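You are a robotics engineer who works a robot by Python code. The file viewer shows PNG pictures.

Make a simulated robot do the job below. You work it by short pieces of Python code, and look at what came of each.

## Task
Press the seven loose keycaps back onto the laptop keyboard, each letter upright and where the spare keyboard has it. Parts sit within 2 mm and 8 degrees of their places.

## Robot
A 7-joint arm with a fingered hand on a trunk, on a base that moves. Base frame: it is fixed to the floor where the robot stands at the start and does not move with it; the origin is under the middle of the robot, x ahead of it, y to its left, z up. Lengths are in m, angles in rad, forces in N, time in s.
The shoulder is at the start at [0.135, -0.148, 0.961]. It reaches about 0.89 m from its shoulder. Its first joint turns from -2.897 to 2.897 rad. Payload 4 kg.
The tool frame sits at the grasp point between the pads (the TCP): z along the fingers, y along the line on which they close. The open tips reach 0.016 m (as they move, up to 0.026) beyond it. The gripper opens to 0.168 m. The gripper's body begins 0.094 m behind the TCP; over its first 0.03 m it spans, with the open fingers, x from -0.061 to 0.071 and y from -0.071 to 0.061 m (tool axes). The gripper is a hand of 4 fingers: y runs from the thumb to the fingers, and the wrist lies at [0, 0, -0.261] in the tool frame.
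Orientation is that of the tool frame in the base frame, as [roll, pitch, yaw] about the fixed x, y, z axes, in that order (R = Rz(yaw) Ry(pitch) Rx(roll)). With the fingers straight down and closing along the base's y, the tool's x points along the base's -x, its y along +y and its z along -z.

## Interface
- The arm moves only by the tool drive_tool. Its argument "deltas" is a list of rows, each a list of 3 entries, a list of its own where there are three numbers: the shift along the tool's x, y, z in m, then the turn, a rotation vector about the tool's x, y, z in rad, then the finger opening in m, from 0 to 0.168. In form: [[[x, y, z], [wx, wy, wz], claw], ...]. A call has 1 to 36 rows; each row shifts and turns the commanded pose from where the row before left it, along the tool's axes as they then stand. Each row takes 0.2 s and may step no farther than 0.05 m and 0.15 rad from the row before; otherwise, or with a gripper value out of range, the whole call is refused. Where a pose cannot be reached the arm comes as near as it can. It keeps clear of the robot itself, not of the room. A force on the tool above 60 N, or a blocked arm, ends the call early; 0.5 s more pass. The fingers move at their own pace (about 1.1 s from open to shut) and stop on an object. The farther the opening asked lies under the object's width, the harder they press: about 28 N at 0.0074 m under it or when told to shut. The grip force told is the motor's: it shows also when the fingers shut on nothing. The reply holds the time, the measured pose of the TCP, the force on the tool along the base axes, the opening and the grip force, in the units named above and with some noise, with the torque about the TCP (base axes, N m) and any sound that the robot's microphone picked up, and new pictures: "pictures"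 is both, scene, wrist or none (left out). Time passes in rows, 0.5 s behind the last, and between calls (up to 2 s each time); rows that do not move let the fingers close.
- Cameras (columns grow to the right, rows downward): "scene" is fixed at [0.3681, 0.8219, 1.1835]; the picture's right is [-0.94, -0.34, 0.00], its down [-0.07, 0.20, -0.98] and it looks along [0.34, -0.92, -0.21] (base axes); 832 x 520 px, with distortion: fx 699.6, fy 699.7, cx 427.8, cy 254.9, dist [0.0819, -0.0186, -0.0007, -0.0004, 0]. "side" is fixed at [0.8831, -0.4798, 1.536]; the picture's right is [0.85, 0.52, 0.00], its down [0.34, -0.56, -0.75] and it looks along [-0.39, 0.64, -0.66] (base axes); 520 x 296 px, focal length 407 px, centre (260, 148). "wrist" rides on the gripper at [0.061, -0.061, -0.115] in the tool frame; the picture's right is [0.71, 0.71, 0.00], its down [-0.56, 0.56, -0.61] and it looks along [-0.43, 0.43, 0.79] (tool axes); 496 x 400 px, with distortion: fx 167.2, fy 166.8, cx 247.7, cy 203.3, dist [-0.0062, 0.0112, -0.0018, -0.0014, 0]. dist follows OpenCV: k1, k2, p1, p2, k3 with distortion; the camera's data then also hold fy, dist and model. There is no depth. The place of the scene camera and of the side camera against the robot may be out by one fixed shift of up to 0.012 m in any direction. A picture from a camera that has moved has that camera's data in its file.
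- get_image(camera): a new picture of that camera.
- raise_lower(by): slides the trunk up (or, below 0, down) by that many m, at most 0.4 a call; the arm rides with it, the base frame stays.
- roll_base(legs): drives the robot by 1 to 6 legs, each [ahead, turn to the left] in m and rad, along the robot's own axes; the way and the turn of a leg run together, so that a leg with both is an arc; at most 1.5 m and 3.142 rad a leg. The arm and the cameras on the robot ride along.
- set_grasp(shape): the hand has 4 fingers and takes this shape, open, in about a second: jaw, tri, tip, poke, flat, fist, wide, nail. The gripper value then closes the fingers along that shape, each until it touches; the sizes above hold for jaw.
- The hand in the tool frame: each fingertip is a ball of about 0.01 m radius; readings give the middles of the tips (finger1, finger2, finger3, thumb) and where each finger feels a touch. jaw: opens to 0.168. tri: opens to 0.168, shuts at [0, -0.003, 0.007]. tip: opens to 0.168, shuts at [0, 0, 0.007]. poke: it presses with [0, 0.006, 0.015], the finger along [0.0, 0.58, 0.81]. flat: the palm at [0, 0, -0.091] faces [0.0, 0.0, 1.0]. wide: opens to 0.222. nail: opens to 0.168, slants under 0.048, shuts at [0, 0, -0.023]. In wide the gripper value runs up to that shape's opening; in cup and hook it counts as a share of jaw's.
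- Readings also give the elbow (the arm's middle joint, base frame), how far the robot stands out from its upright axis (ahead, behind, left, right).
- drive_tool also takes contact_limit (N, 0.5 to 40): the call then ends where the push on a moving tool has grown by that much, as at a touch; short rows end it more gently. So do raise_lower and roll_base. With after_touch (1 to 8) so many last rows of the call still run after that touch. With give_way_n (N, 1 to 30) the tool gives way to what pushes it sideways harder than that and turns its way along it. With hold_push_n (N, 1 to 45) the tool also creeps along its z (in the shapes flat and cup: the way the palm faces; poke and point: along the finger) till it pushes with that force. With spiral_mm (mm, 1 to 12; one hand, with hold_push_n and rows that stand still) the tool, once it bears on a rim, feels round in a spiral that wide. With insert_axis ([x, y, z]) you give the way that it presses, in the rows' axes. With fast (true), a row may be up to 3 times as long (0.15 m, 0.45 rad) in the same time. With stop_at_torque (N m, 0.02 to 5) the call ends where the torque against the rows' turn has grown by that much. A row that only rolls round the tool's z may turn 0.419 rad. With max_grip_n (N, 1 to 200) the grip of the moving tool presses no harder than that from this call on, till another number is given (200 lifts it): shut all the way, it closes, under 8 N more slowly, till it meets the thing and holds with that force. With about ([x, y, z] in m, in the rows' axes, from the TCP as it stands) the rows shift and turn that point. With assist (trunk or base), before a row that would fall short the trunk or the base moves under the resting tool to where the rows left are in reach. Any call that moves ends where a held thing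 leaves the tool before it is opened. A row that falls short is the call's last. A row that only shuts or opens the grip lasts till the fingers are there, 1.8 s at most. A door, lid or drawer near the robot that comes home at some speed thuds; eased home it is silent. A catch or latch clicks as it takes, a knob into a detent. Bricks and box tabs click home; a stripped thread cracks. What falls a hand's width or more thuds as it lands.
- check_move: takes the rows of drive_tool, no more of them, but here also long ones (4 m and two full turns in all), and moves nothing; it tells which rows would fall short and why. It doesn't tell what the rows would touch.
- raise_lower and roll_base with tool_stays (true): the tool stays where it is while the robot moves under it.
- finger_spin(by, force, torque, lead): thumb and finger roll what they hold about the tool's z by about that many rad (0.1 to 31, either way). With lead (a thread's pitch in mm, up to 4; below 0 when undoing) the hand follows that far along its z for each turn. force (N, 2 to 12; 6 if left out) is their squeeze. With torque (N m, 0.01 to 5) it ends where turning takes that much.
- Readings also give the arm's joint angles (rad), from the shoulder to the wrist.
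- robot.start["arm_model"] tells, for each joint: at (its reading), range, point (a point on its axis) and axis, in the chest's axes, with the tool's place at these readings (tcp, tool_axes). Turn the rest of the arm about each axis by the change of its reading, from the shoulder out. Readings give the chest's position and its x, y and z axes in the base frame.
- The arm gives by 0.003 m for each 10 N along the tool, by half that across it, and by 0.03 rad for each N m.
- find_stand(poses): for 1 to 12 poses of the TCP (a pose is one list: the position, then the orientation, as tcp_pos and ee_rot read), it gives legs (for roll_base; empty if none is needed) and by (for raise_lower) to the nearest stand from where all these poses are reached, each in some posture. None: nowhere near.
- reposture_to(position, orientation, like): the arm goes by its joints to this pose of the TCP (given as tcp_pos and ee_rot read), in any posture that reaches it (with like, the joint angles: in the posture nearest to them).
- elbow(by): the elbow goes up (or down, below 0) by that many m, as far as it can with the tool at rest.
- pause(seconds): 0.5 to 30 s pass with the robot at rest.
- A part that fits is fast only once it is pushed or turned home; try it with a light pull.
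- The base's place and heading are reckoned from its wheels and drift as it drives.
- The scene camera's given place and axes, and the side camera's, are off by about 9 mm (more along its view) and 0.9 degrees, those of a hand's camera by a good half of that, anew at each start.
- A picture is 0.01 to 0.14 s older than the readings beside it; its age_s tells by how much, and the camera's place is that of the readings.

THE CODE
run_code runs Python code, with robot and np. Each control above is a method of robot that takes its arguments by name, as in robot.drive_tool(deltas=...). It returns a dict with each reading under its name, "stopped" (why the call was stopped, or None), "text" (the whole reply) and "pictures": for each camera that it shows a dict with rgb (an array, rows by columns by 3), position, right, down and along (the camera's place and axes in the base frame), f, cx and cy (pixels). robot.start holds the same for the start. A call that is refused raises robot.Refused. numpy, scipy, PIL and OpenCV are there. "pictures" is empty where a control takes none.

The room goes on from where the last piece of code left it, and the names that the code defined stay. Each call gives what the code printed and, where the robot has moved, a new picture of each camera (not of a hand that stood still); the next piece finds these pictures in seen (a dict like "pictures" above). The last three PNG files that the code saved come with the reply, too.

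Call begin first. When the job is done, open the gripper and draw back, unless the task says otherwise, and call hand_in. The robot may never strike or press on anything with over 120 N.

Request:
begin()

```text
The code runs in /workdir/runs/start0.
time: 0.0
tcp_pos: [0.3447, -0.174, 1.158]
ee_rot: [-3.14, 0.001, -3.142]
force: [-0.1, -0.2, -0.1]
ft_torque: [0.0, 0.05, 0.0]
opening: 0.1678
grasp_force: 0.0
shape: jaw
fingertips: [[0.0929, -0.0001, 0.0072], [0.0005, 0.0933, 0.0067], [-0.0938, 0.0001, 0.0068], [0.0003, -0.093, 0.008]]
joint angles: [1.098, -0.977, -0.333, 1.606, -0.002, 1.868, -1.691]
elbow: [0.0845, -0.1417, 1.3023]
trunk travel left (down, up): [-0.525, 0.065]
robot x, y, heading: [0.0035, -0.0009, -0.002]
stands out: [0.45, 0.255, 0.267, 0.279]
chest position: [-0.0017, -0.0005, 1.0406]
chest axes: [[1.0, 0.0, 0.0], [0.0, 1.0, 0.0], [0.0, 0.0, 1.0]]
at 0 s; pictures: scene, wrist, side
```

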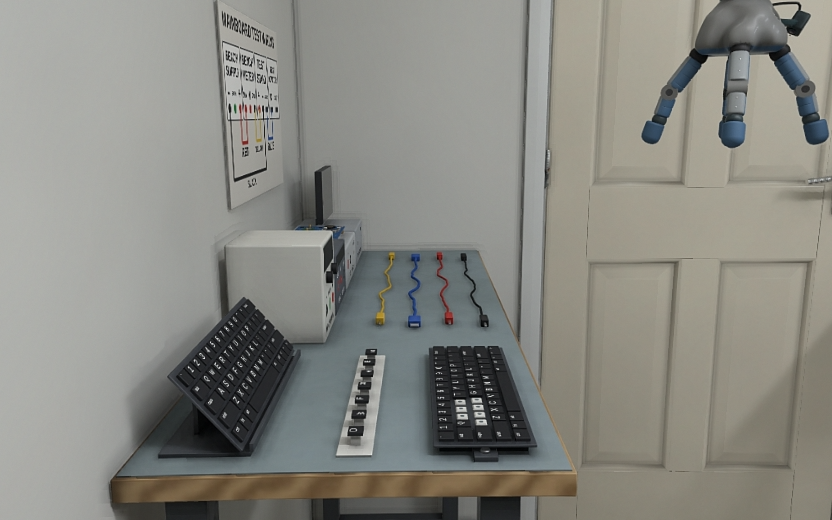

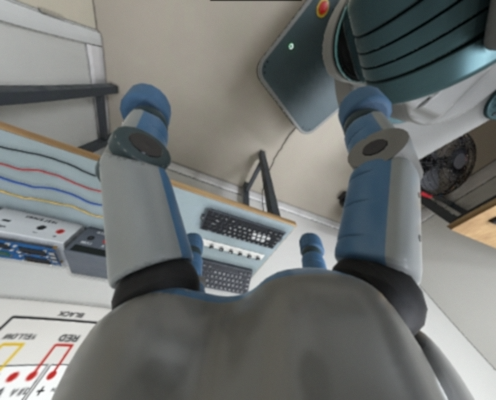

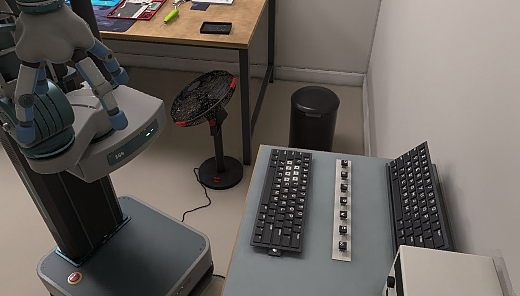

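```python
from PIL import Image
import cv2
s=robot.start
for k,v in s.items():
    if k not in('pictures',): print(k, v if k!='text' else '')
for c,p in s['pictures'].items():
    print(c,{k:v for k,v in p.items() if k!='rgb'},p['rgb'].shape)
def crop(img,box,sc,name):
    im=Image.fromarray(img).crop(box); im=im.resize((int(im.width*sc),int(im.height*sc)),Image.BICUBIC); im.save(name)
crop(s['pictures']['scene']['rgb'],(150,280,560,480),3.5,'a.png')
crop(s['pictures']['side']['rgb'],(230,130,470,280),6,'b.png')
```

```text
stopped None
text 
time 0.0
tcp_pos [0.3447, -0.174, 1.158]
ee_rot [-3.14, 0.001, -3.142]
force [-0.1, -0.2, -0.1]
ft_torque [0.0, 0.05, 0.0]
opening 0.1678
grasp_force 0.0
shape jaw
fingertips [[0.0929, -0.0001, 0.0072], [0.0005, 0.0933, 0.0067], [-0.0938, 0.0001, 0.0068], [0.0003, -0.093, 0.008]]
joint angles [1.098, -0.977, -0.333, 1.606, -0.002, 1.868, -1.691]
elbow [0.0845, -0.1417, 1.3023]
trunk travel left (down, up) [-0.525, 0.065]
robot x, y, heading [0.0035, -0.0009, -0.002]
stands out [0.45, 0.255, 0.267, 0.279]
chest position [-0.0017, -0.0005, 1.0406]
chest axes [[1.0, 0.0, 0.0], [0.0, 1.0, 0.0], [0.0, 0.0, 1.0]]
arm_model {'at': [1.09868, -0.97756, -0.33266, 1.60623, -0.00087, 1.86803, -1.69105], 'range': [[-2.86234, 2.86234], [-2.35619, 2.35619], [-1.46608, 2.05949], [0.03491, 2.56563], [-1.46608, 1.46608], [-2.00713, 2.00713], [-3.00197, 3.00197]], 'point': [[0.06, 0.0, -0.1597], [0.1355, -0.1478, -0.0797], [0.1355, -0.1478, 0.0001], [0.0842, -0.1416, 0.2597], [0.2745, -0.1647, 0.356], [0.3456, -0.1733, 0.378], [0.3456, -0.1733, 0.308]], 'axis': [[0.0, 0.0, -1.0], [0.0, 0.0, -1.0], [0.1209, 0.9927, 0.0], [0.1209, 0.9927, 0.0], [0.2907, -0.0354, -0.9562], [0.12, 0.9928, -0.0003], [-0.0001, -0.0003, -1.0]], 'slides': [False, False, False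, False, False, False, False], 'tcp': [0.3456, -0.1734, 0.1172], 'tool_axes': [[-1.0, 0.0001, 0.0001], [0.0001, 1.0, -0.0003], [-0.0001, -0.0003, -1.0]]}
scene {'position': array([0.3681, 0.8219, 1.1835]), 'right': array([-0.9388, -0.3445,  0.    ]), 'down': array([-0.0737,  0.2009, -0.9768]), 'along': array([ 0.3365, -0.9171, -0.214 ]), 'f': 699.6, 'cx': 427.8, 'cy': 254.9, 'fy': 699.7, 'dist': array([ 0.0819, -0.0186, -0.0007, -0.0004,  0.    ]), 'model': 'radial', 'age_s': 0.095} (520, 832, 3)
wrist {'position': array([ 0.2845, -0.234 ,  1.2737]), 'right': array([-0.7078,  0.7064, -0.0012]), 'down': array([0.5575, 0.5596, 0.6132]), 'along': array([ 0.4338,  0.4334, -0.7899]), 'f': 167.2, 'cx': 247.7, 'cy': 203.3, 'fy': 166.8, 'dist': array([-0.0062,  0.0112, -0.0018, -0.0014,  0.    ]), 'model': 'radial', 'age_s': 0.09} (400, 496, 3)
side {'position': array([ 0.8831, -0.4798,  1.536 ]), 'right': array([0.8535, 0.5211, 0.    ]), 'down': array([ 0.3443, -0.564 , -0.7505]), 'along': array([-0.3911,  0.6406, -0.6608]), 'f': 406.6, 'cx': 260.0, 'cy': 148.0, 'age_s': 0.084} (296, 520, 3)
at 0 s; pictures: a.png, b.png
```

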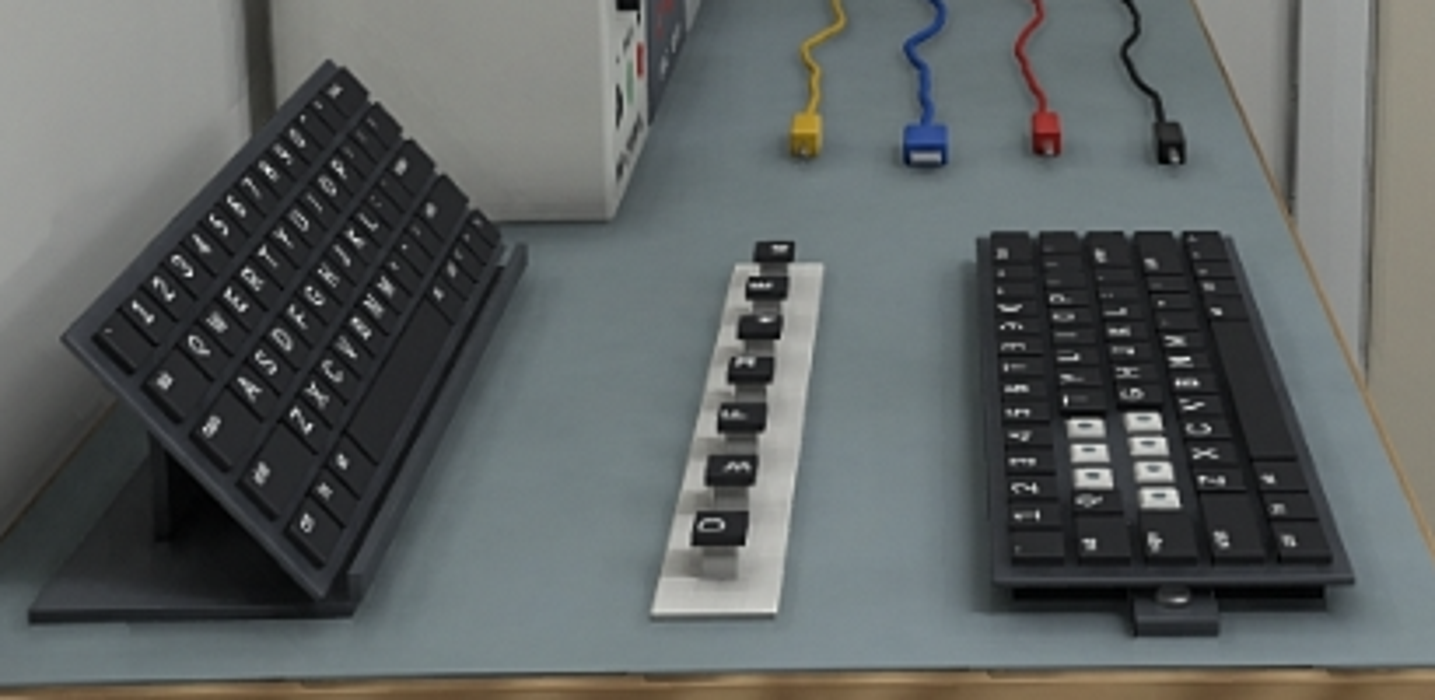

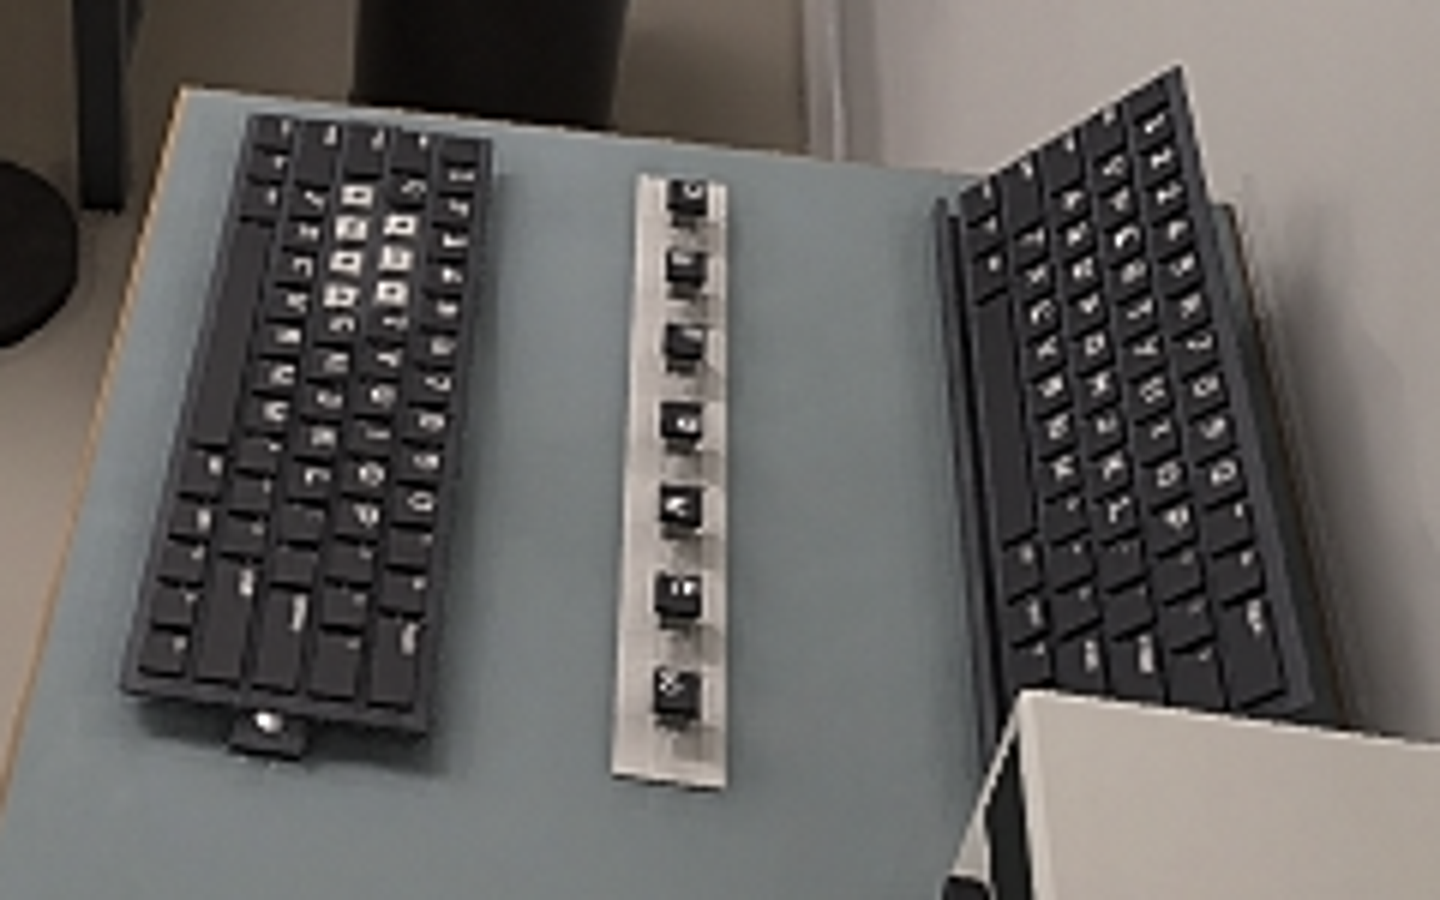

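```python
from scipy.spatial.transform import Rotation as Rot
np.set_printoptions(precision=4,suppress=True,linewidth=160)
def camK(p):
    return np.array([[p['f'],0,p['cx']],[0,p.get('fy',p['f']),p['cy']],[0,0,1.]]), np.array(p.get('dist',np.zeros(5)),float)
def camR(p):
    R=np.array([p['right'],p['down'],p['along']],float).T
    u,_,vt=np.linalg.svd(R); return u@vt
def ray(p,uv):
    K,d=camK(p)
    x=cv2.undistortPointsIter(np.array([[uv]],float),K,d,None,None,(3,50,1e-9))[0,0]
    r=camR(p)@np.array([x[0],x[1],1]); return np.array(p['position'],float), r/np.linalg.norm(r)
def proj(p,X):
    K,d=camK(p); X=np.atleast_2d(X).astype(float)
    Xc=(X-np.array(p['position']))@camR(p)
    return cv2.projectPoints(Xc,np.zeros(3),np.zeros(3),K,d)[0][:,0]
def tri(*obs):
    A=np.zeros((3,3));b=np.zeros(3);rs=[]
    for p,uv in obs:
        o,r=ray(p,uv);M=np.eye(3)-np.outer(r,r);A+=M;b+=M@o;rs.append((o,M))
    X=np.linalg.solve(A,b); return X,[round(float(np.linalg.norm(M@(X-o))),4) for o,M in rs]
def onz(p,uv,z):
    o,r=ray(p,uv); return o+r*(z-o[2])/r[2]
S0=s['pictures']['scene'];D0=s['pictures']['side']
a=lambda x,y:(150+x/3.5-.5,280+y/3.5-.5); b=lambda x,y:(230+x/6-.5,130+y/6-.5)
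prs={'cap0':((720,522),(688,195)),'cap1':((732,465),(686,265)),'cap2':((742,412),(684,343)),'cap3':((751,364),(682,420)),'cap4':((760,322),(681,503)),'cap5':((767,284),(678,594)),'cap6':((774,248),(676,690)),
'A':((1159,496),(357,194)),'F':((1143,420),(341,297)),'W':((1093,477),(399,226)),'R':((1086,427),(392,292)),
'strip nl':((652,613),(728,182)),'strip nr':((778,613),(640,175)),'strip fl':((736,264),(725,788)),'strip fr':((824,264),(612,775)),
'kb fr':((1232,238),(122,688)),'kb fl':((978,238),(433,728)),'spare top':((64,338),(1180,68)),'screw':((1174,594),(267,720))}
for k,(u,v) in prs.items(): print(k,*tri((S0,a(*u)),(D0,b(*v))))
print(tri((S0,(577,473)),(D0,(260.5,144.5))))
print(tri((S0,(226,246)),(D0,(500,256))),tri((S0,(324,246)),(D0,(400,245.5))))
```

```text
cap0 [0.6743 0.2322 0.86  ] [0.0108, 0.0108]
cap1 [0.6886 0.1953 0.8592] [0.0111, 0.0111]
cap2 [0.7037 0.1569 0.8582] [0.0112, 0.0112]
cap3 [0.7179 0.1204 0.8583] [0.0114, 0.0114]
cap4 [0.7322 0.0841 0.8577] [0.012, 0.012]
cap5 [0.7467 0.0471 0.8567] [0.012, 0.012]
cap6 [0.7612 0.0103 0.8563] [0.0123, 0.0123]
A [0.5586 0.1701 0.8568] [0.0093, 0.0093]
F [0.5797 0.1166 0.8552] [0.01, 0.01]
W [0.5816 0.1626 0.856 ] [0.0094, 0.0094]
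R [0.5954 0.1285 0.8557] [0.0103, 0.0103]
strip nl [0.6811 0.2625 0.8459] [0.0111, 0.0111]
strip nr [0.6479 0.2499 0.8448] [0.0107, 0.0107]
strip fl [ 0.7866 -0.0066  0.841 ] [0.0132, 0.0132]
strip fr [ 0.7534 -0.0195  0.8399] [0.0123, 0.0123]
kb fr [ 0.6002 -0.0762  0.8477] [0.011, 0.011]
kb fl [ 0.6963 -0.0395  0.8499] [0.0129, 0.0129]
spare top [0.8296 0.3143 0.9311] [0.0115, 0.0115]
screw [0.6059 0.0052 0.7346] [0.017, 0.017]
(array([0.4537, 0.2088, 0.8387]), [0.0097, 0.0097])
(array([0.9936, 0.005 , 0.9924]), [0.0215, 0.0215]) (array([ 0.8597, -0.0427,  0.9863]), [0.0161, 0.0161])
at 0 s; pictures: none, as the robot has not moved
```

```python
ang=np.radians(21.2)
UP=np.array([np.cos(ang),np.sin(ang),0]); LF=np.array([-np.sin(ang),np.cos(ang),0])
def Rdown(yaw): return Rot.from_euler('xyz',[np.pi,0,yaw]).as_matrix()
def pose(p,R): return list(map(float,p))+list(map(float,Rot.from_matrix(R).as_euler('xyz')))
ps=[pose(p,Rdown(ang+np.pi)) for p in [(0.674,0.232,0.86),(0.761,0.01,0.86),(0.56,0.17,0.86),(0.674,0.232,0.96),(0.761,0.01,0.96)]]
try: print(robot.find_stand(poses=ps))
except Exception as e: print(e)
r=robot.set_grasp(shape='nail'); print(r['text'])
ims=[]
for o in [0.048,0.03,0.016,0.004]:
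    r=robot.drive_tool(deltas=[[[0,0,0],[0,0,0],o]]*3,pictures='both')
    print(o,r['opening'],r['fingertips'])
    ims.append(r['pictures'])
print(r['text'])
Image.fromarray(np.hstack([cv2.resize(i['scene']['rgb'][0:180,640:832],None,fx=2.5,fy=2.5,interpolation=cv2.INTER_CUBIC) for i in ims])).save('a.png')
Image.fromarray(np.vstack([np.hstack([i['wrist']['rgb'] for i in ims[:2]]),np.hstack([i['wrist']['rgb'] for i in ims[2:]])])).save('b.png')
```

```text
{'stopped': None, 'text': 'legs: [[0.0, 0.321], [0.2372, 0.0], [0.0, -0.321]]\nby: 0.0', 'legs': [[0.0, 0.321], [0.2372, 0.0], [0.0, -0.321]], 'by': 0.0, 'pictures': {}}
time: 0.9
tcp_pos: [0.3447, -0.174, 1.158]
ee_rot: [-3.14, 0.001, -3.142]
force: [-0.1, -0.5, -1.1]
ft_torque: [-0.07, -0.01, 0.0]
opening: 0.1678
grasp_force: 0.2
shape: nail
fingertips: [[0.1201, -0.0001, -0.0088], [0.0005, 0.0933, 0.0067], [-0.1198, 0.001, -0.01], [0.0003, -0.093, 0.008]]
joint angles: [1.098, -0.977, -0.333, 1.606, -0.002, 1.868, -1.691]
elbow: [0.0845, -0.1417, 1.3023]
trunk travel left (down, up): [-0.525, 0.065]
robot x, y, heading: [0.0035, -0.0009, -0.002]
stands out: [0.479, 0.255, 0.267, 0.279]
chest position: [-0.0017, -0.0005, 1.0406]
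chest axes: [[1.0, 0.0, 0.0], [0.0, 1.0, 0.0], [0.0, 0.0, 1.0]]
0.048 0.0476 [[0.1238, 0.0004, -0.0131], [0.0002, 0.0332, -0.0231], [-0.1245, 0.0, -0.0129], [0.0001, -0.0334, -0.0223]]
0.03 0.0301 [[0.1227, 0.0, -0.0122], [-0.0005, 0.0237, -0.0237], [-0.1227, 0.0001, -0.0122], [-0.0002, -0.0239, -0.0242]]
0.016 0.0158 [[0.1237, 0.0004, -0.0115], [0.0002, 0.0176, -0.0237], [-0.124, 0.0002, -0.0121], [0.0006, -0.0166, -0.0242]]
0.004 0.0041 [[0.1239, 0.0008, -0.0128], [-0.0005, 0.0112, -0.0235], [-0.1239, 0.0003, -0.013], [0.0001, -0.0112, -0.0235]]
time: 7.5
tcp_pos: [0.3447, -0.174, 1.158]
ee_rot: [-3.14, 0.001, -3.142]
force: [0.9, 0.2, -0.7]
mean force: [-0.11, -0.21, 0.16]
ft_torque: [-0.01, -0.01, 0.02]
opening: 0.0041
grasp_force: 0.1
shape: nail
fingertips: [[0.1239, 0.0008, -0.0128], [-0.0005, 0.0112, -0.0235], [-0.1239, 0.0003, -0.013], [0.0001, -0.0112, -0.0235]]
joint angles: [1.1, -0.977, -0.333, 1.606, -0.002, 1.868, -1.691]
elbow: [0.0845, -0.1417, 1.3023]
joints allow a turn about the tool's z of: [5.411, -1.396]
trunk travel left (down, up): [-0.525, 0.065]
robot x, y, heading: [0.0035, -0.0009, -0.002]
stands out: [0.483, 0.255, 0.267, 0.267]
chest position: [-0.0017, -0.0005, 1.0406]
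chest axes: [[1.0, 0.0, 0.0], [0.0, 1.0, 0.0], [0.0, 0.0, 1.0]]
at 8 s; pictures: scene, wrist, side, a.png, b.png
```

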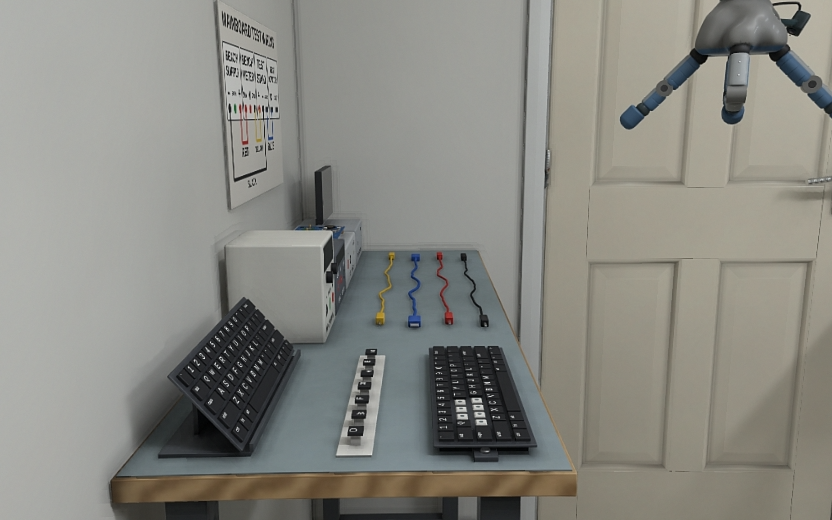

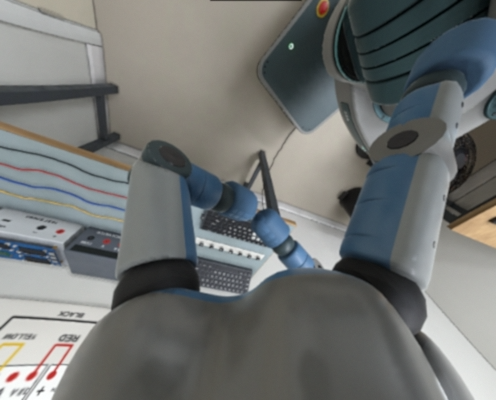

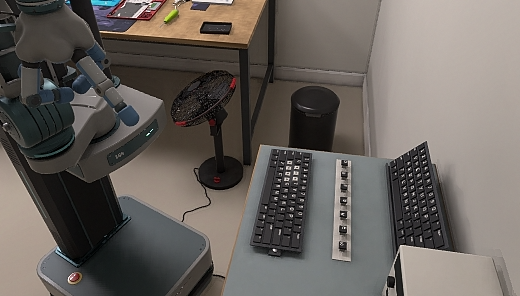

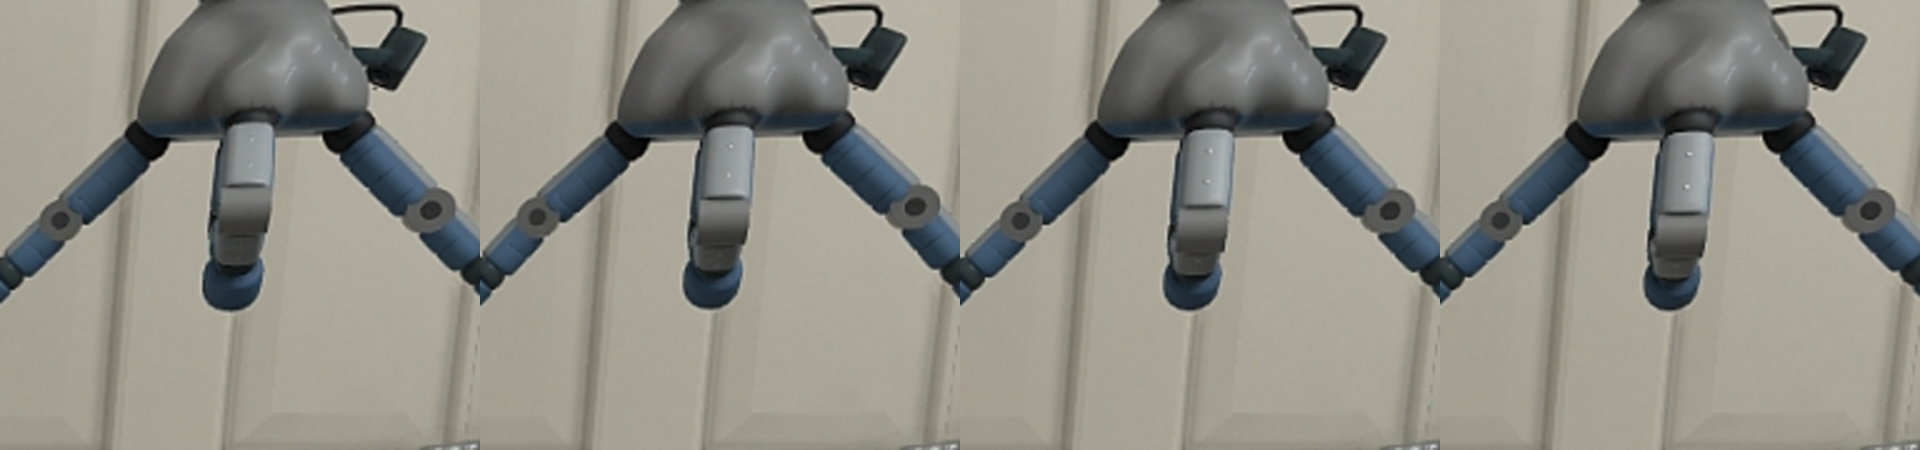

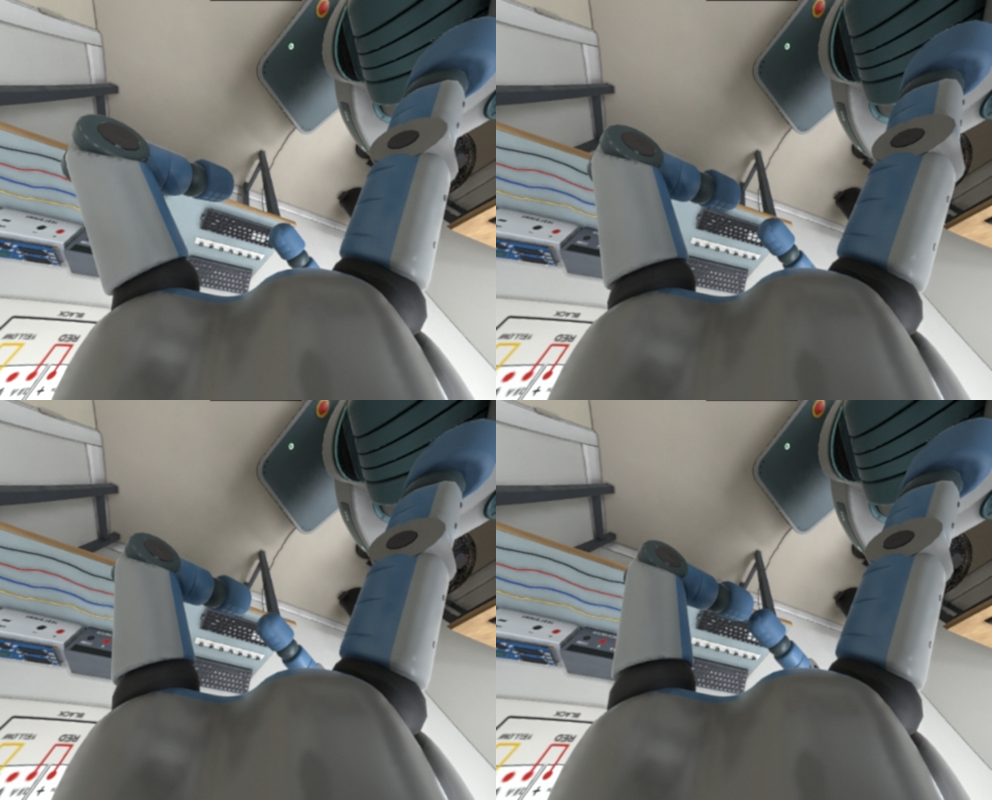

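```python
ST={'r':r,'o':0.004}
def Rof(r): return Rot.from_euler('xyz',r['ee_rot']).as_matrix()
def cur(): return np.array(ST['r']['tcp_pos']),Rof(ST['r'])
def rows_to(p0,R0,p1,R1,o,step=0.04,rstep=0.12,nmin=1):
    p0=np.array(p0,float);p1=np.array(p1,float)
    rv=Rot.from_matrix(R0.T@R1).as_rotvec()
    n=int(max(nmin,np.ceil(np.linalg.norm(p1-p0)/step),np.ceil(np.linalg.norm(rv)/rstep)))
    rows=[];R=R0
    for i in range(n):
        rows.append([list(map(float,R.T@(p1-p0)/n)),list(map(float,rv/n)),float(o)])
        R=R@Rot.from_rotvec(rv/n).as_matrix()
    return rows
p0,R0=cur()
for p in [(0.56,0.17,0.9),(0.674,0.232,0.9),(0.761,0.01,0.9)]:
    print(p,robot.check_move(deltas=rows_to(p0,R0,p,Rdown(ang+np.pi),0.03))['text'])
for uv in [(163,103),(165,128),(85,172),(100,180)]:
    print(uv,[onz(D0,uv,z) for z in (0.88,0.8)])
for uv in [(208,240),(180,295),(125,197)]:
    print(uv,[onz(D0,uv,z) for z in (0.2,0.3)])
r=robot.set_grasp(shape='tip')
ims=[]
for o in [0.03,0.016]:
    r=robot.drive_tool(deltas=[[[0,0,0],[0,0,0],o]]*3,pictures='both')
    print(o,r['opening'],r['fingertips'])
ST['r']=r;ST['o']=0.016
```

```text
(0.56, 0.17, 0.9) every row is in reach
fingertips at the last pose, as now bent (base frame): [[0.445, 0.126, 0.914], [0.557, 0.181, 0.925], [0.676, 0.216, 0.914], [0.565, 0.161, 0.925]]
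(0.674, 0.232, 0.9) every row is in reach
fingertips at the last pose, as now bent (base frame): [[0.559, 0.188, 0.913], [0.671, 0.243, 0.924], [0.791, 0.278, 0.913], [0.679, 0.223, 0.924]]
(0.761, 0.01, 0.9) every row is in reach
fingertips at the last pose, as now bent (base frame): [[0.646, -0.034, 0.914], [0.758, 0.022, 0.925], [0.877, 0.056, 0.914], [0.765, 0.001, 0.925]]
(163, 103) [array([0.1646, 0.1773, 0.88  ]), array([0.0769, 0.2574, 0.8   ])]
(165, 128) [array([0.2444, 0.0949, 0.88  ]), array([0.1665, 0.165 , 0.8   ])]
(85, 172) [array([ 0.1964, -0.1234,  0.88  ]), array([ 0.1126, -0.08  ,  0.8   ])]
(100, 180) [array([ 0.2453, -0.1234,  0.88  ]), array([ 0.1676, -0.0799,  0.8   ])]
(208, 240) [array([0.2038, 0.2381, 0.2   ]), array([0.2546, 0.1844, 0.3   ])]
(180, 295) [array([ 0.2603, -0.0009,  0.2   ]), array([ 0.3069, -0.0367,  0.3   ])]
(125, 197) [array([-0.2426,  0.2309,  0.2   ]), array([-0.1583,  0.1777,  0.3   ])]
0.03 0.0303 [[0.1253, 0.0006, -0.0127], [-0.0001, 0.0243, 0.0073], [-0.1253, -0.0001, -0.0131], [-0.0008, -0.0255, 0.0059]]
0.016 0.016 [[0.1238, -0.0001, -0.0115], [-0.0006, 0.0168, 0.0057], [-0.1232, 0.0, -0.0115], [0.0001, -0.0167, 0.0069]]
at 13 s; pictures: scene, wrist, side
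```

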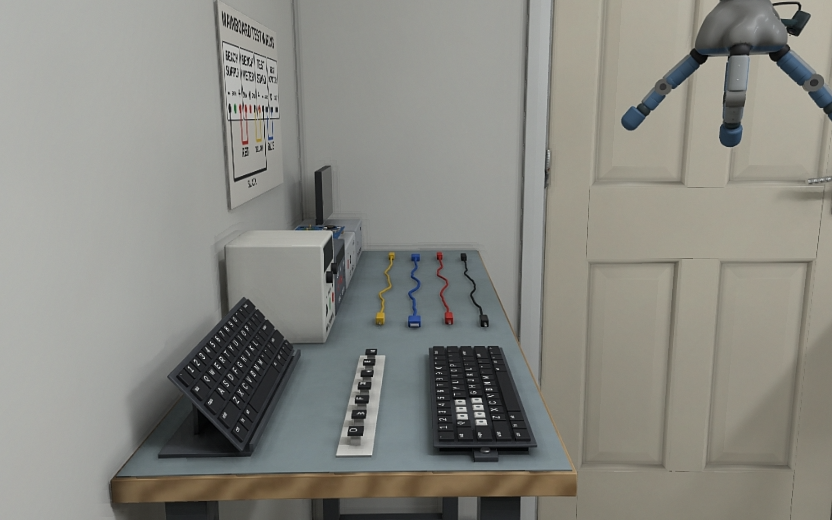

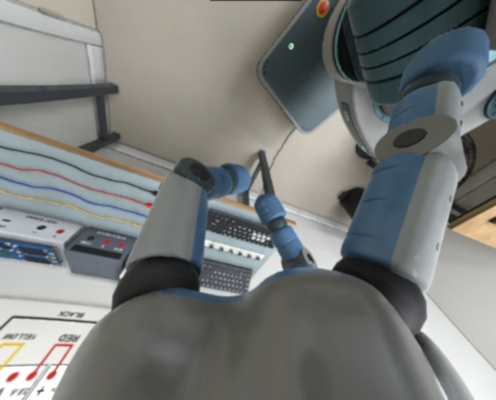

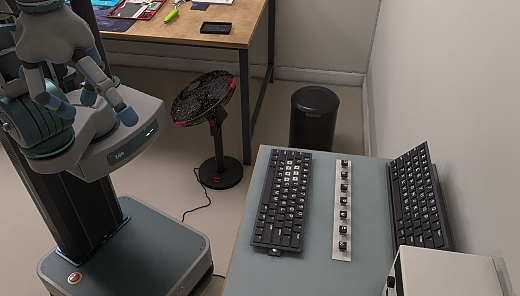

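```python
r=robot.roll_base(legs=[[0,0.37],[0.14,0]]); print(r['text']); ST['r']=r
```

```text
time: 15.6
tcp_pos: [0.5187, 0.0018, 1.1583]
ee_rot: [-3.141, 0.0, -2.798]
force: [0.4, -0.8, 0.6]
ft_torque: [0.03, -0.01, -0.04]
opening: 0.0163
grasp_force: 0.0
shape: tip
fingertips: [[0.1234, 0.0, -0.0115], [0.0003, 0.0167, 0.0066], [-0.1237, 0.0002, -0.0122], [0.0001, -0.0167, 0.0069]]
joint angles: [1.098, -0.977, -0.332, 1.606, -0.002, 1.869, -1.691]
elbow: [0.2594, -0.0551, 1.3008]
trunk travel left (down, up): [-0.525, 0.065]
robot x, y, heading: [0.1332, 0.0469, 0.344]
stands out: [0.482, 0.257, 0.267, 0.267]
chest position: [0.1325, 0.0498, 1.0402]
chest axes: [[0.9413, 0.3375, 0.0005], [-0.3375, 0.9413, 0.0], [-0.0005, -0.0002, 1.0]]
at 16 s; pictures: scene, wrist, side
```

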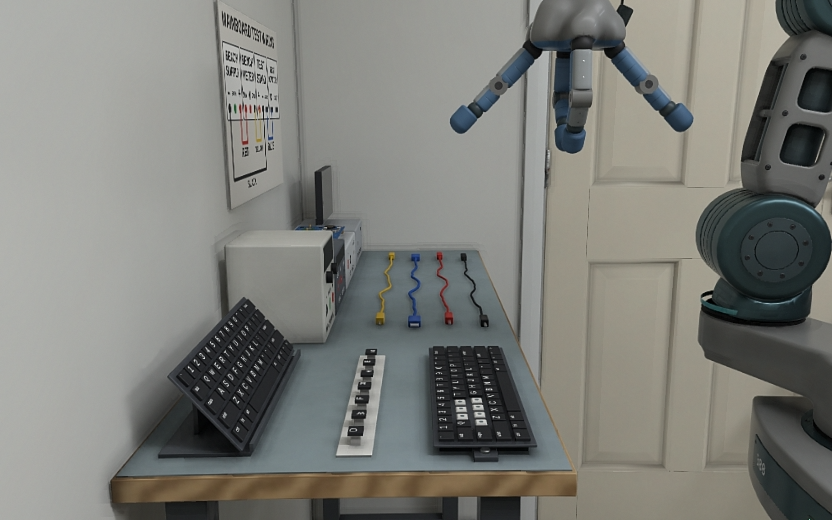

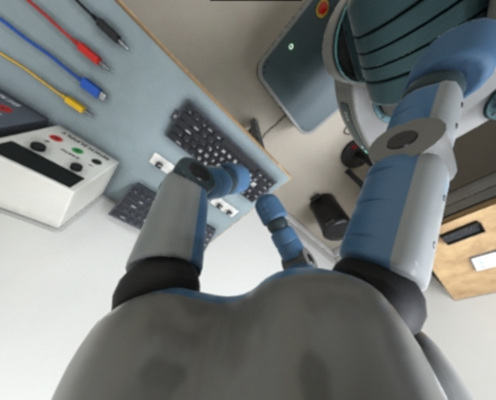

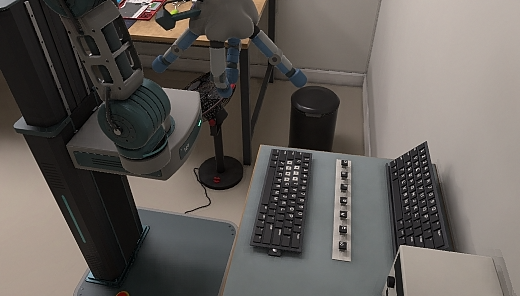

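```python
B=np.array([UP,LF,[0,0,1]]).T   # bench->base
def toB(X): return np.asarray(X,float)@B
def frB(X): return np.asarray(X,float)@B.T
def Rpsi(psi): return Rdown(ang+np.pi+np.radians(psi))
def psi_of(R): 
    y=B.T@R[:,1]; return float(np.degrees(np.arctan2(-y[0],y[1])))
LOG=[]
def drive(rows,**k):
    r=robot.drive_tool(deltas=rows,**k); ST['r']=r; ST['o']=rows[-1][2]; LOG.append({k:v for k,v in r.items() if k!='pictures'}); return r
def st(r=None):
    r=r or ST['r']; R=Rof(r)
    print('t',r['time'],'B',toB(r['tcp_pos']),'psi %.2f'%psi_of(R),'z',B.T@R[:,2],'F',r.get('mean force',r['force']),'op',r['opening'],'g',r['grasp_force'],'stop',r['stopped'],{k:v for k,v in r.items() if 'sound' in k or 'touch' in k or 'heard' in k})
def go(pb,R=None,o=None,step=0.035,rstep=0.12,pics=None,**k):
    p0,R0=cur()
    if R is None: R=R0
    elif np.isscalar(R): R=Rpsi(R)
    o=ST['o'] if o is None else o
    rows=rows_to(p0,R0,frB(pb),R,o,step,rstep)
    for i in range(0,len(rows),36):
        kk=dict(k)
        if pics and i+36>=len(rows): kk['pictures']=pics
        r=drive(rows[i:i+36],**kk)
        if r['stopped']: print('STOPPED',r['stopped']); break
    return r
def hold(o=None,n=2,**k):
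    return drive([[[0,0,0],[0,0,0],ST['o'] if o is None else float(o)]]*n,**k)
p0,R0=cur(); print(toB(p0))
print(robot.check_move(deltas=rows_to(p0,R0,frB([0.58,0.26,1.08]),Rpsi(-90),0.016))['text'])
r=go([0.58,0.26,1.08],-90,0.016,pics='both'); print(r['text'])
tipimg=r['pictures']
```

```text
[ 0.4842 -0.1859  1.1583]
every row is in reach
fingertips at the last pose, as now bent (base frame): [[0.401, 0.569, 1.092], [0.462, 0.459, 1.073], [0.491, 0.337, 1.092], [0.43, 0.447, 1.073]]
time: 19.1
tcp_pos: [0.4443, 0.4534, 1.0823]
ee_rot: [3.141, -0.002, 1.942]
force: [-0.4, 0.4, -0.4]
ft_torque: [0.02, 0.02, -0.01]
opening: 0.0163
grasp_force: 0.1
shape: tip
fingertips: [[0.1234, 0.0, -0.0115], [0.0003, 0.0167, 0.0066], [-0.1237, 0.0002, -0.0122], [0.0001, -0.0167, 0.0069]]
joint angles: [-0.079, -0.843, 0.038, 1.511, 0.051, 1.59, 0.845]
elbow: [0.3555, 0.184, 1.3013]
joints allow a turn about the tool's z of: [3.142, -4.014]
trunk travel left (down, up): [-0.525, 0.065]
robot x, y, heading: [0.1329, 0.0468, 0.344]
stands out: [0.497, 0.257, 0.413, 0.267]
chest position: [0.1327, 0.0499, 1.0398]
chest axes: [[0.9412, 0.3379, 0.0], [-0.3379, 0.9412, 0.0], [0.0, 0.0, 1.0]]
at 19 s; pictures: scene, wrist, side
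```

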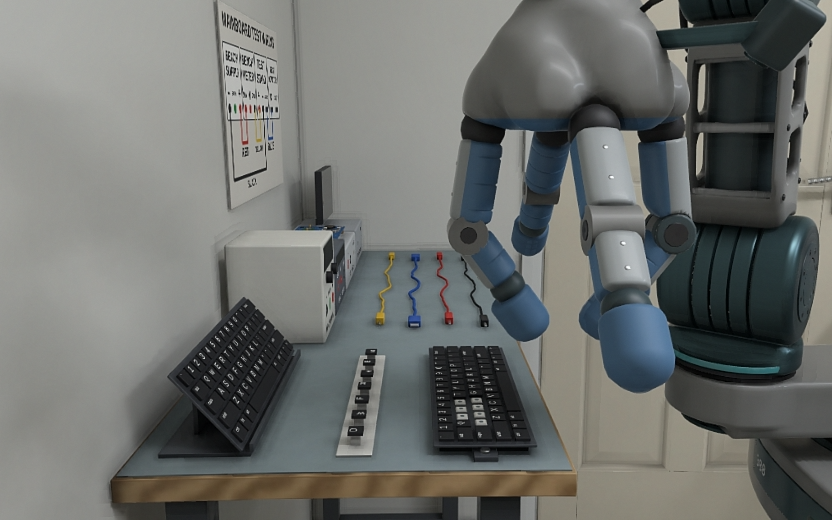

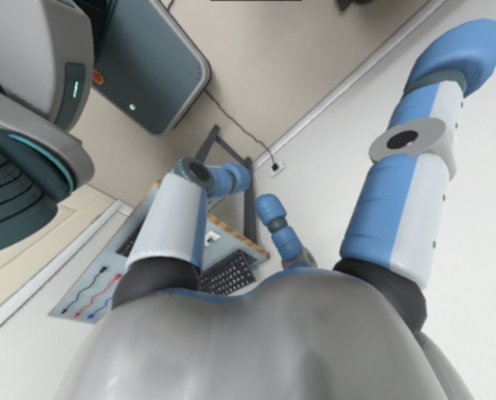

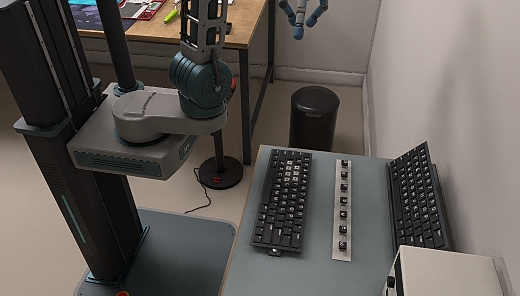

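```python
r=go([0.60,0.28,1.13],-112,0.016)
ims=[];SH={}
for sh,o in [('tip',0.016),('tip',0.0),('nail',0.016),('nail',0.0),('poke',0.016),('tri',0.016)]:
    if sh!=ST['r']['shape']:
        ST['r']=robot.set_grasp(shape=sh)
    r=hold(o,3,pictures='both',max_grip_n=5); print(sh,o,r['opening'],r['fingertips'],r['grasp_force']); SH[sh,o]=r
    ims.append(cv2.resize(r['pictures']['scene']['rgb'][40:300,360:700],None,fx=1.8,fy=1.8,interpolation=cv2.INTER_CUBIC))
Image.fromarray(np.vstack([np.hstack(ims[:3]),np.hstack(ims[3:])])).save('a.png')
```

```text
tip 0.016 0.0163 [[0.1234, 0.0, -0.0115], [0.0003, 0.0167, 0.0066], [-0.1237, 0.0002, -0.0122], [0.0001, -0.0167, 0.0069]] 0.0
tip 0.0 0.0 [[0.1122, 0.0003, -0.0035], [-0.0007, 0.0075, 0.0058], [-0.113, -0.0003, -0.0031], [0.0003, -0.0072, 0.0066]] 5.0
nail 0.016 0.0156 [[0.1185, 0.0003, -0.0063], [0.0001, 0.0161, -0.0252], [-0.1183, -0.0001, -0.0065], [0.0002, -0.0157, -0.0248]] 0.1
nail 0.0 0.0 [[0.1136, 0.0002, -0.005], [-0.0003, 0.0085, -0.0233], [-0.1141, 0.0005, -0.0047], [-0.0002, -0.0069, -0.0229]] 5.2
poke 0.016 0.0 [[0.0211, -0.0007, -0.0256], [-0.0002, 0.0209, -0.027], [-0.0212, -0.0001, -0.0266], [-0.0003, 0.0, 0.0069]] 0.0
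tri 0.016 0.017 [[0.0167, 0.0001, 0.0055], [0.0, 0.0168, 0.0059], [-0.0166, -0.0002, 0.006], [0.0004, -0.0166, 0.0062]] 0.1
at 41 s; pictures: scene, wrist, side, a.png
```

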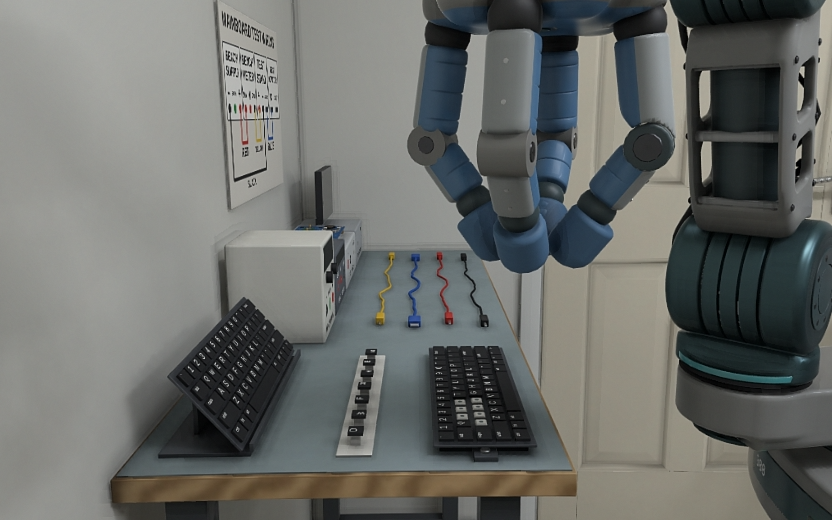

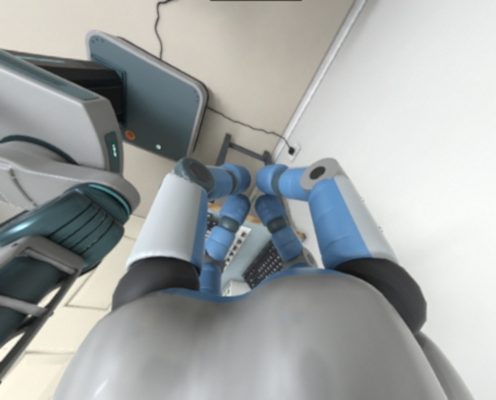

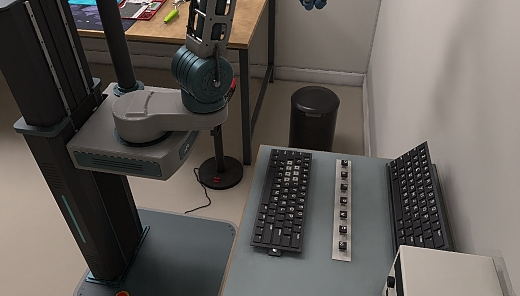

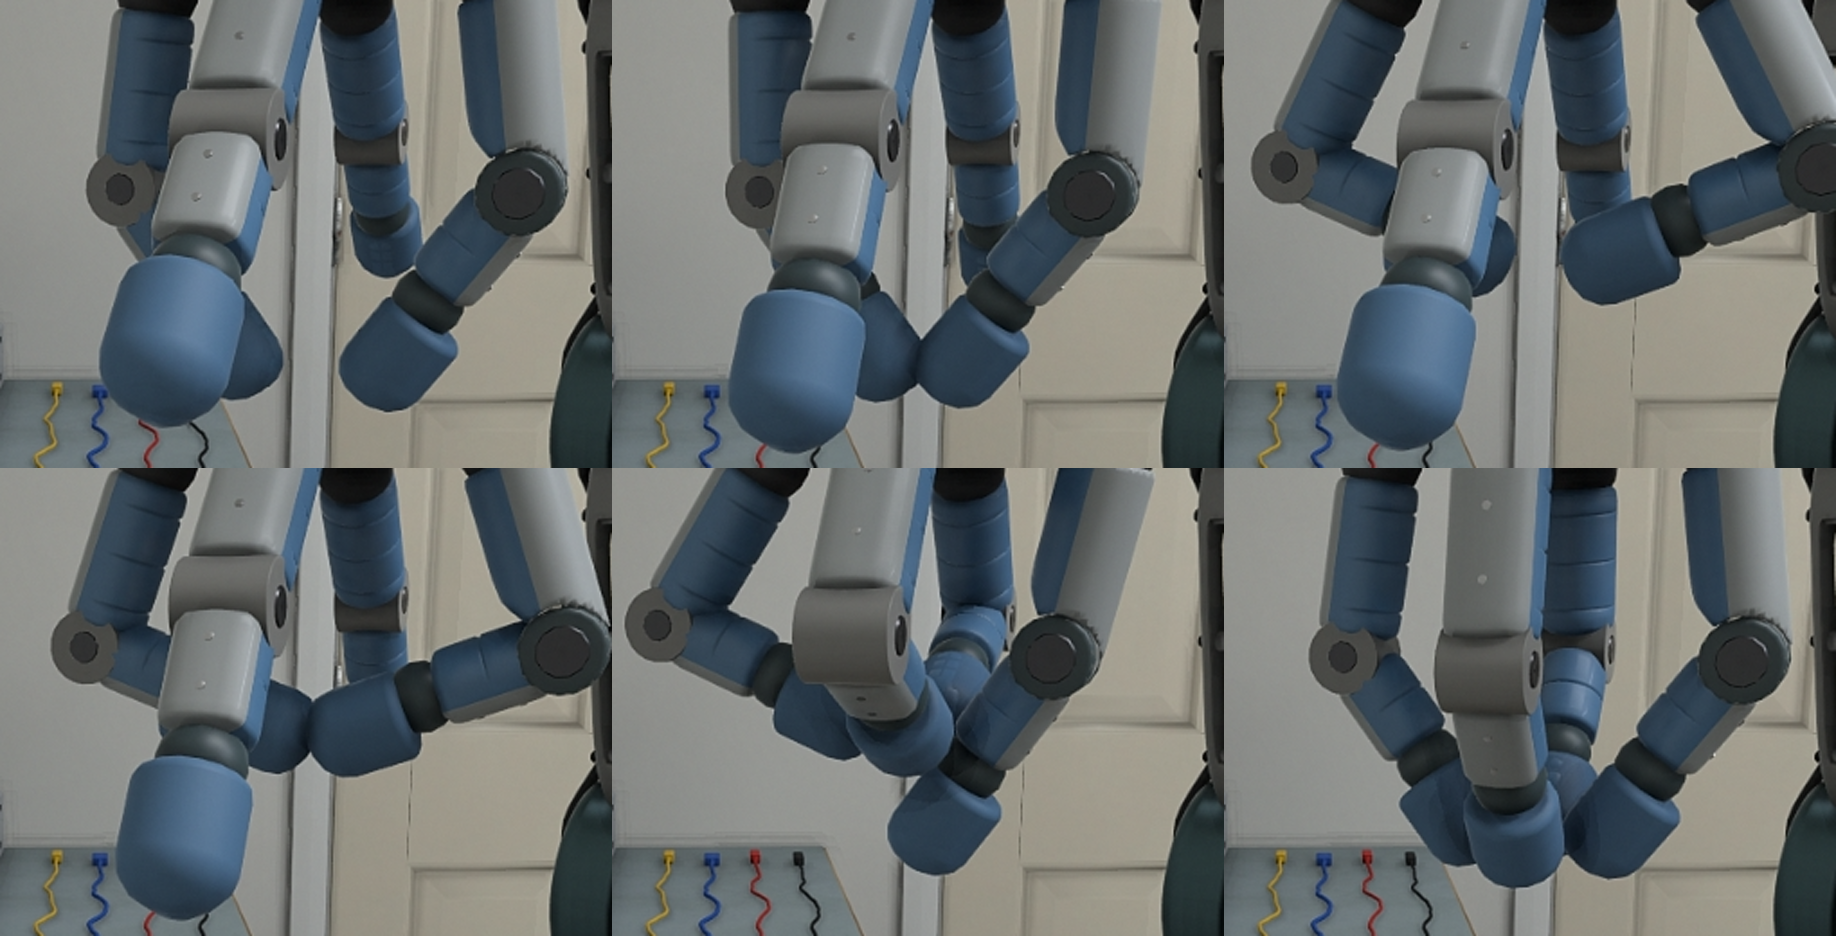

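```python
ST['r']=robot.set_grasp(shape='jaw'); ST['o']=0.168
SV=[]
def snap(n=2,store=SV):
    r=hold(n=n,pictures='both')
    d=dict(r=r,p=np.array(r['tcp_pos']),R=Rof(r),w=r['pictures']['wrist'],s=r['pictures']['scene'])
    store.append(d); return d
r=go([0.62,0.0,1.05],-90,0.168); st()
r=go([0.66,-0.12,0.96],-135); d=snap(); st(); print(d['r']['joint angles'])
crop(d['w']['rgb'],(0,0,496,400),3,'a.png')
```

```text
t 43.9 B [ 0.6191 -0.0044  1.0517] psi -90.16 z [ 0.0036  0.003  -1.    ] F [-0.8, -0.5, -0.2] op 0.1675 g 0.0 stop None {}
t 46.3 B [ 0.6645 -0.1184  0.9557] psi -135.14 z [ 0.0017  0.004  -1.    ] F [0.08, 0.04, 0.16] op 0.1675 g 0.1 stop None {}
[0.527, -0.461, 0.033, 1.957, -0.01, 1.148, 0.705]
at 46 s; pictures: scene, wrist, side, a.png
```

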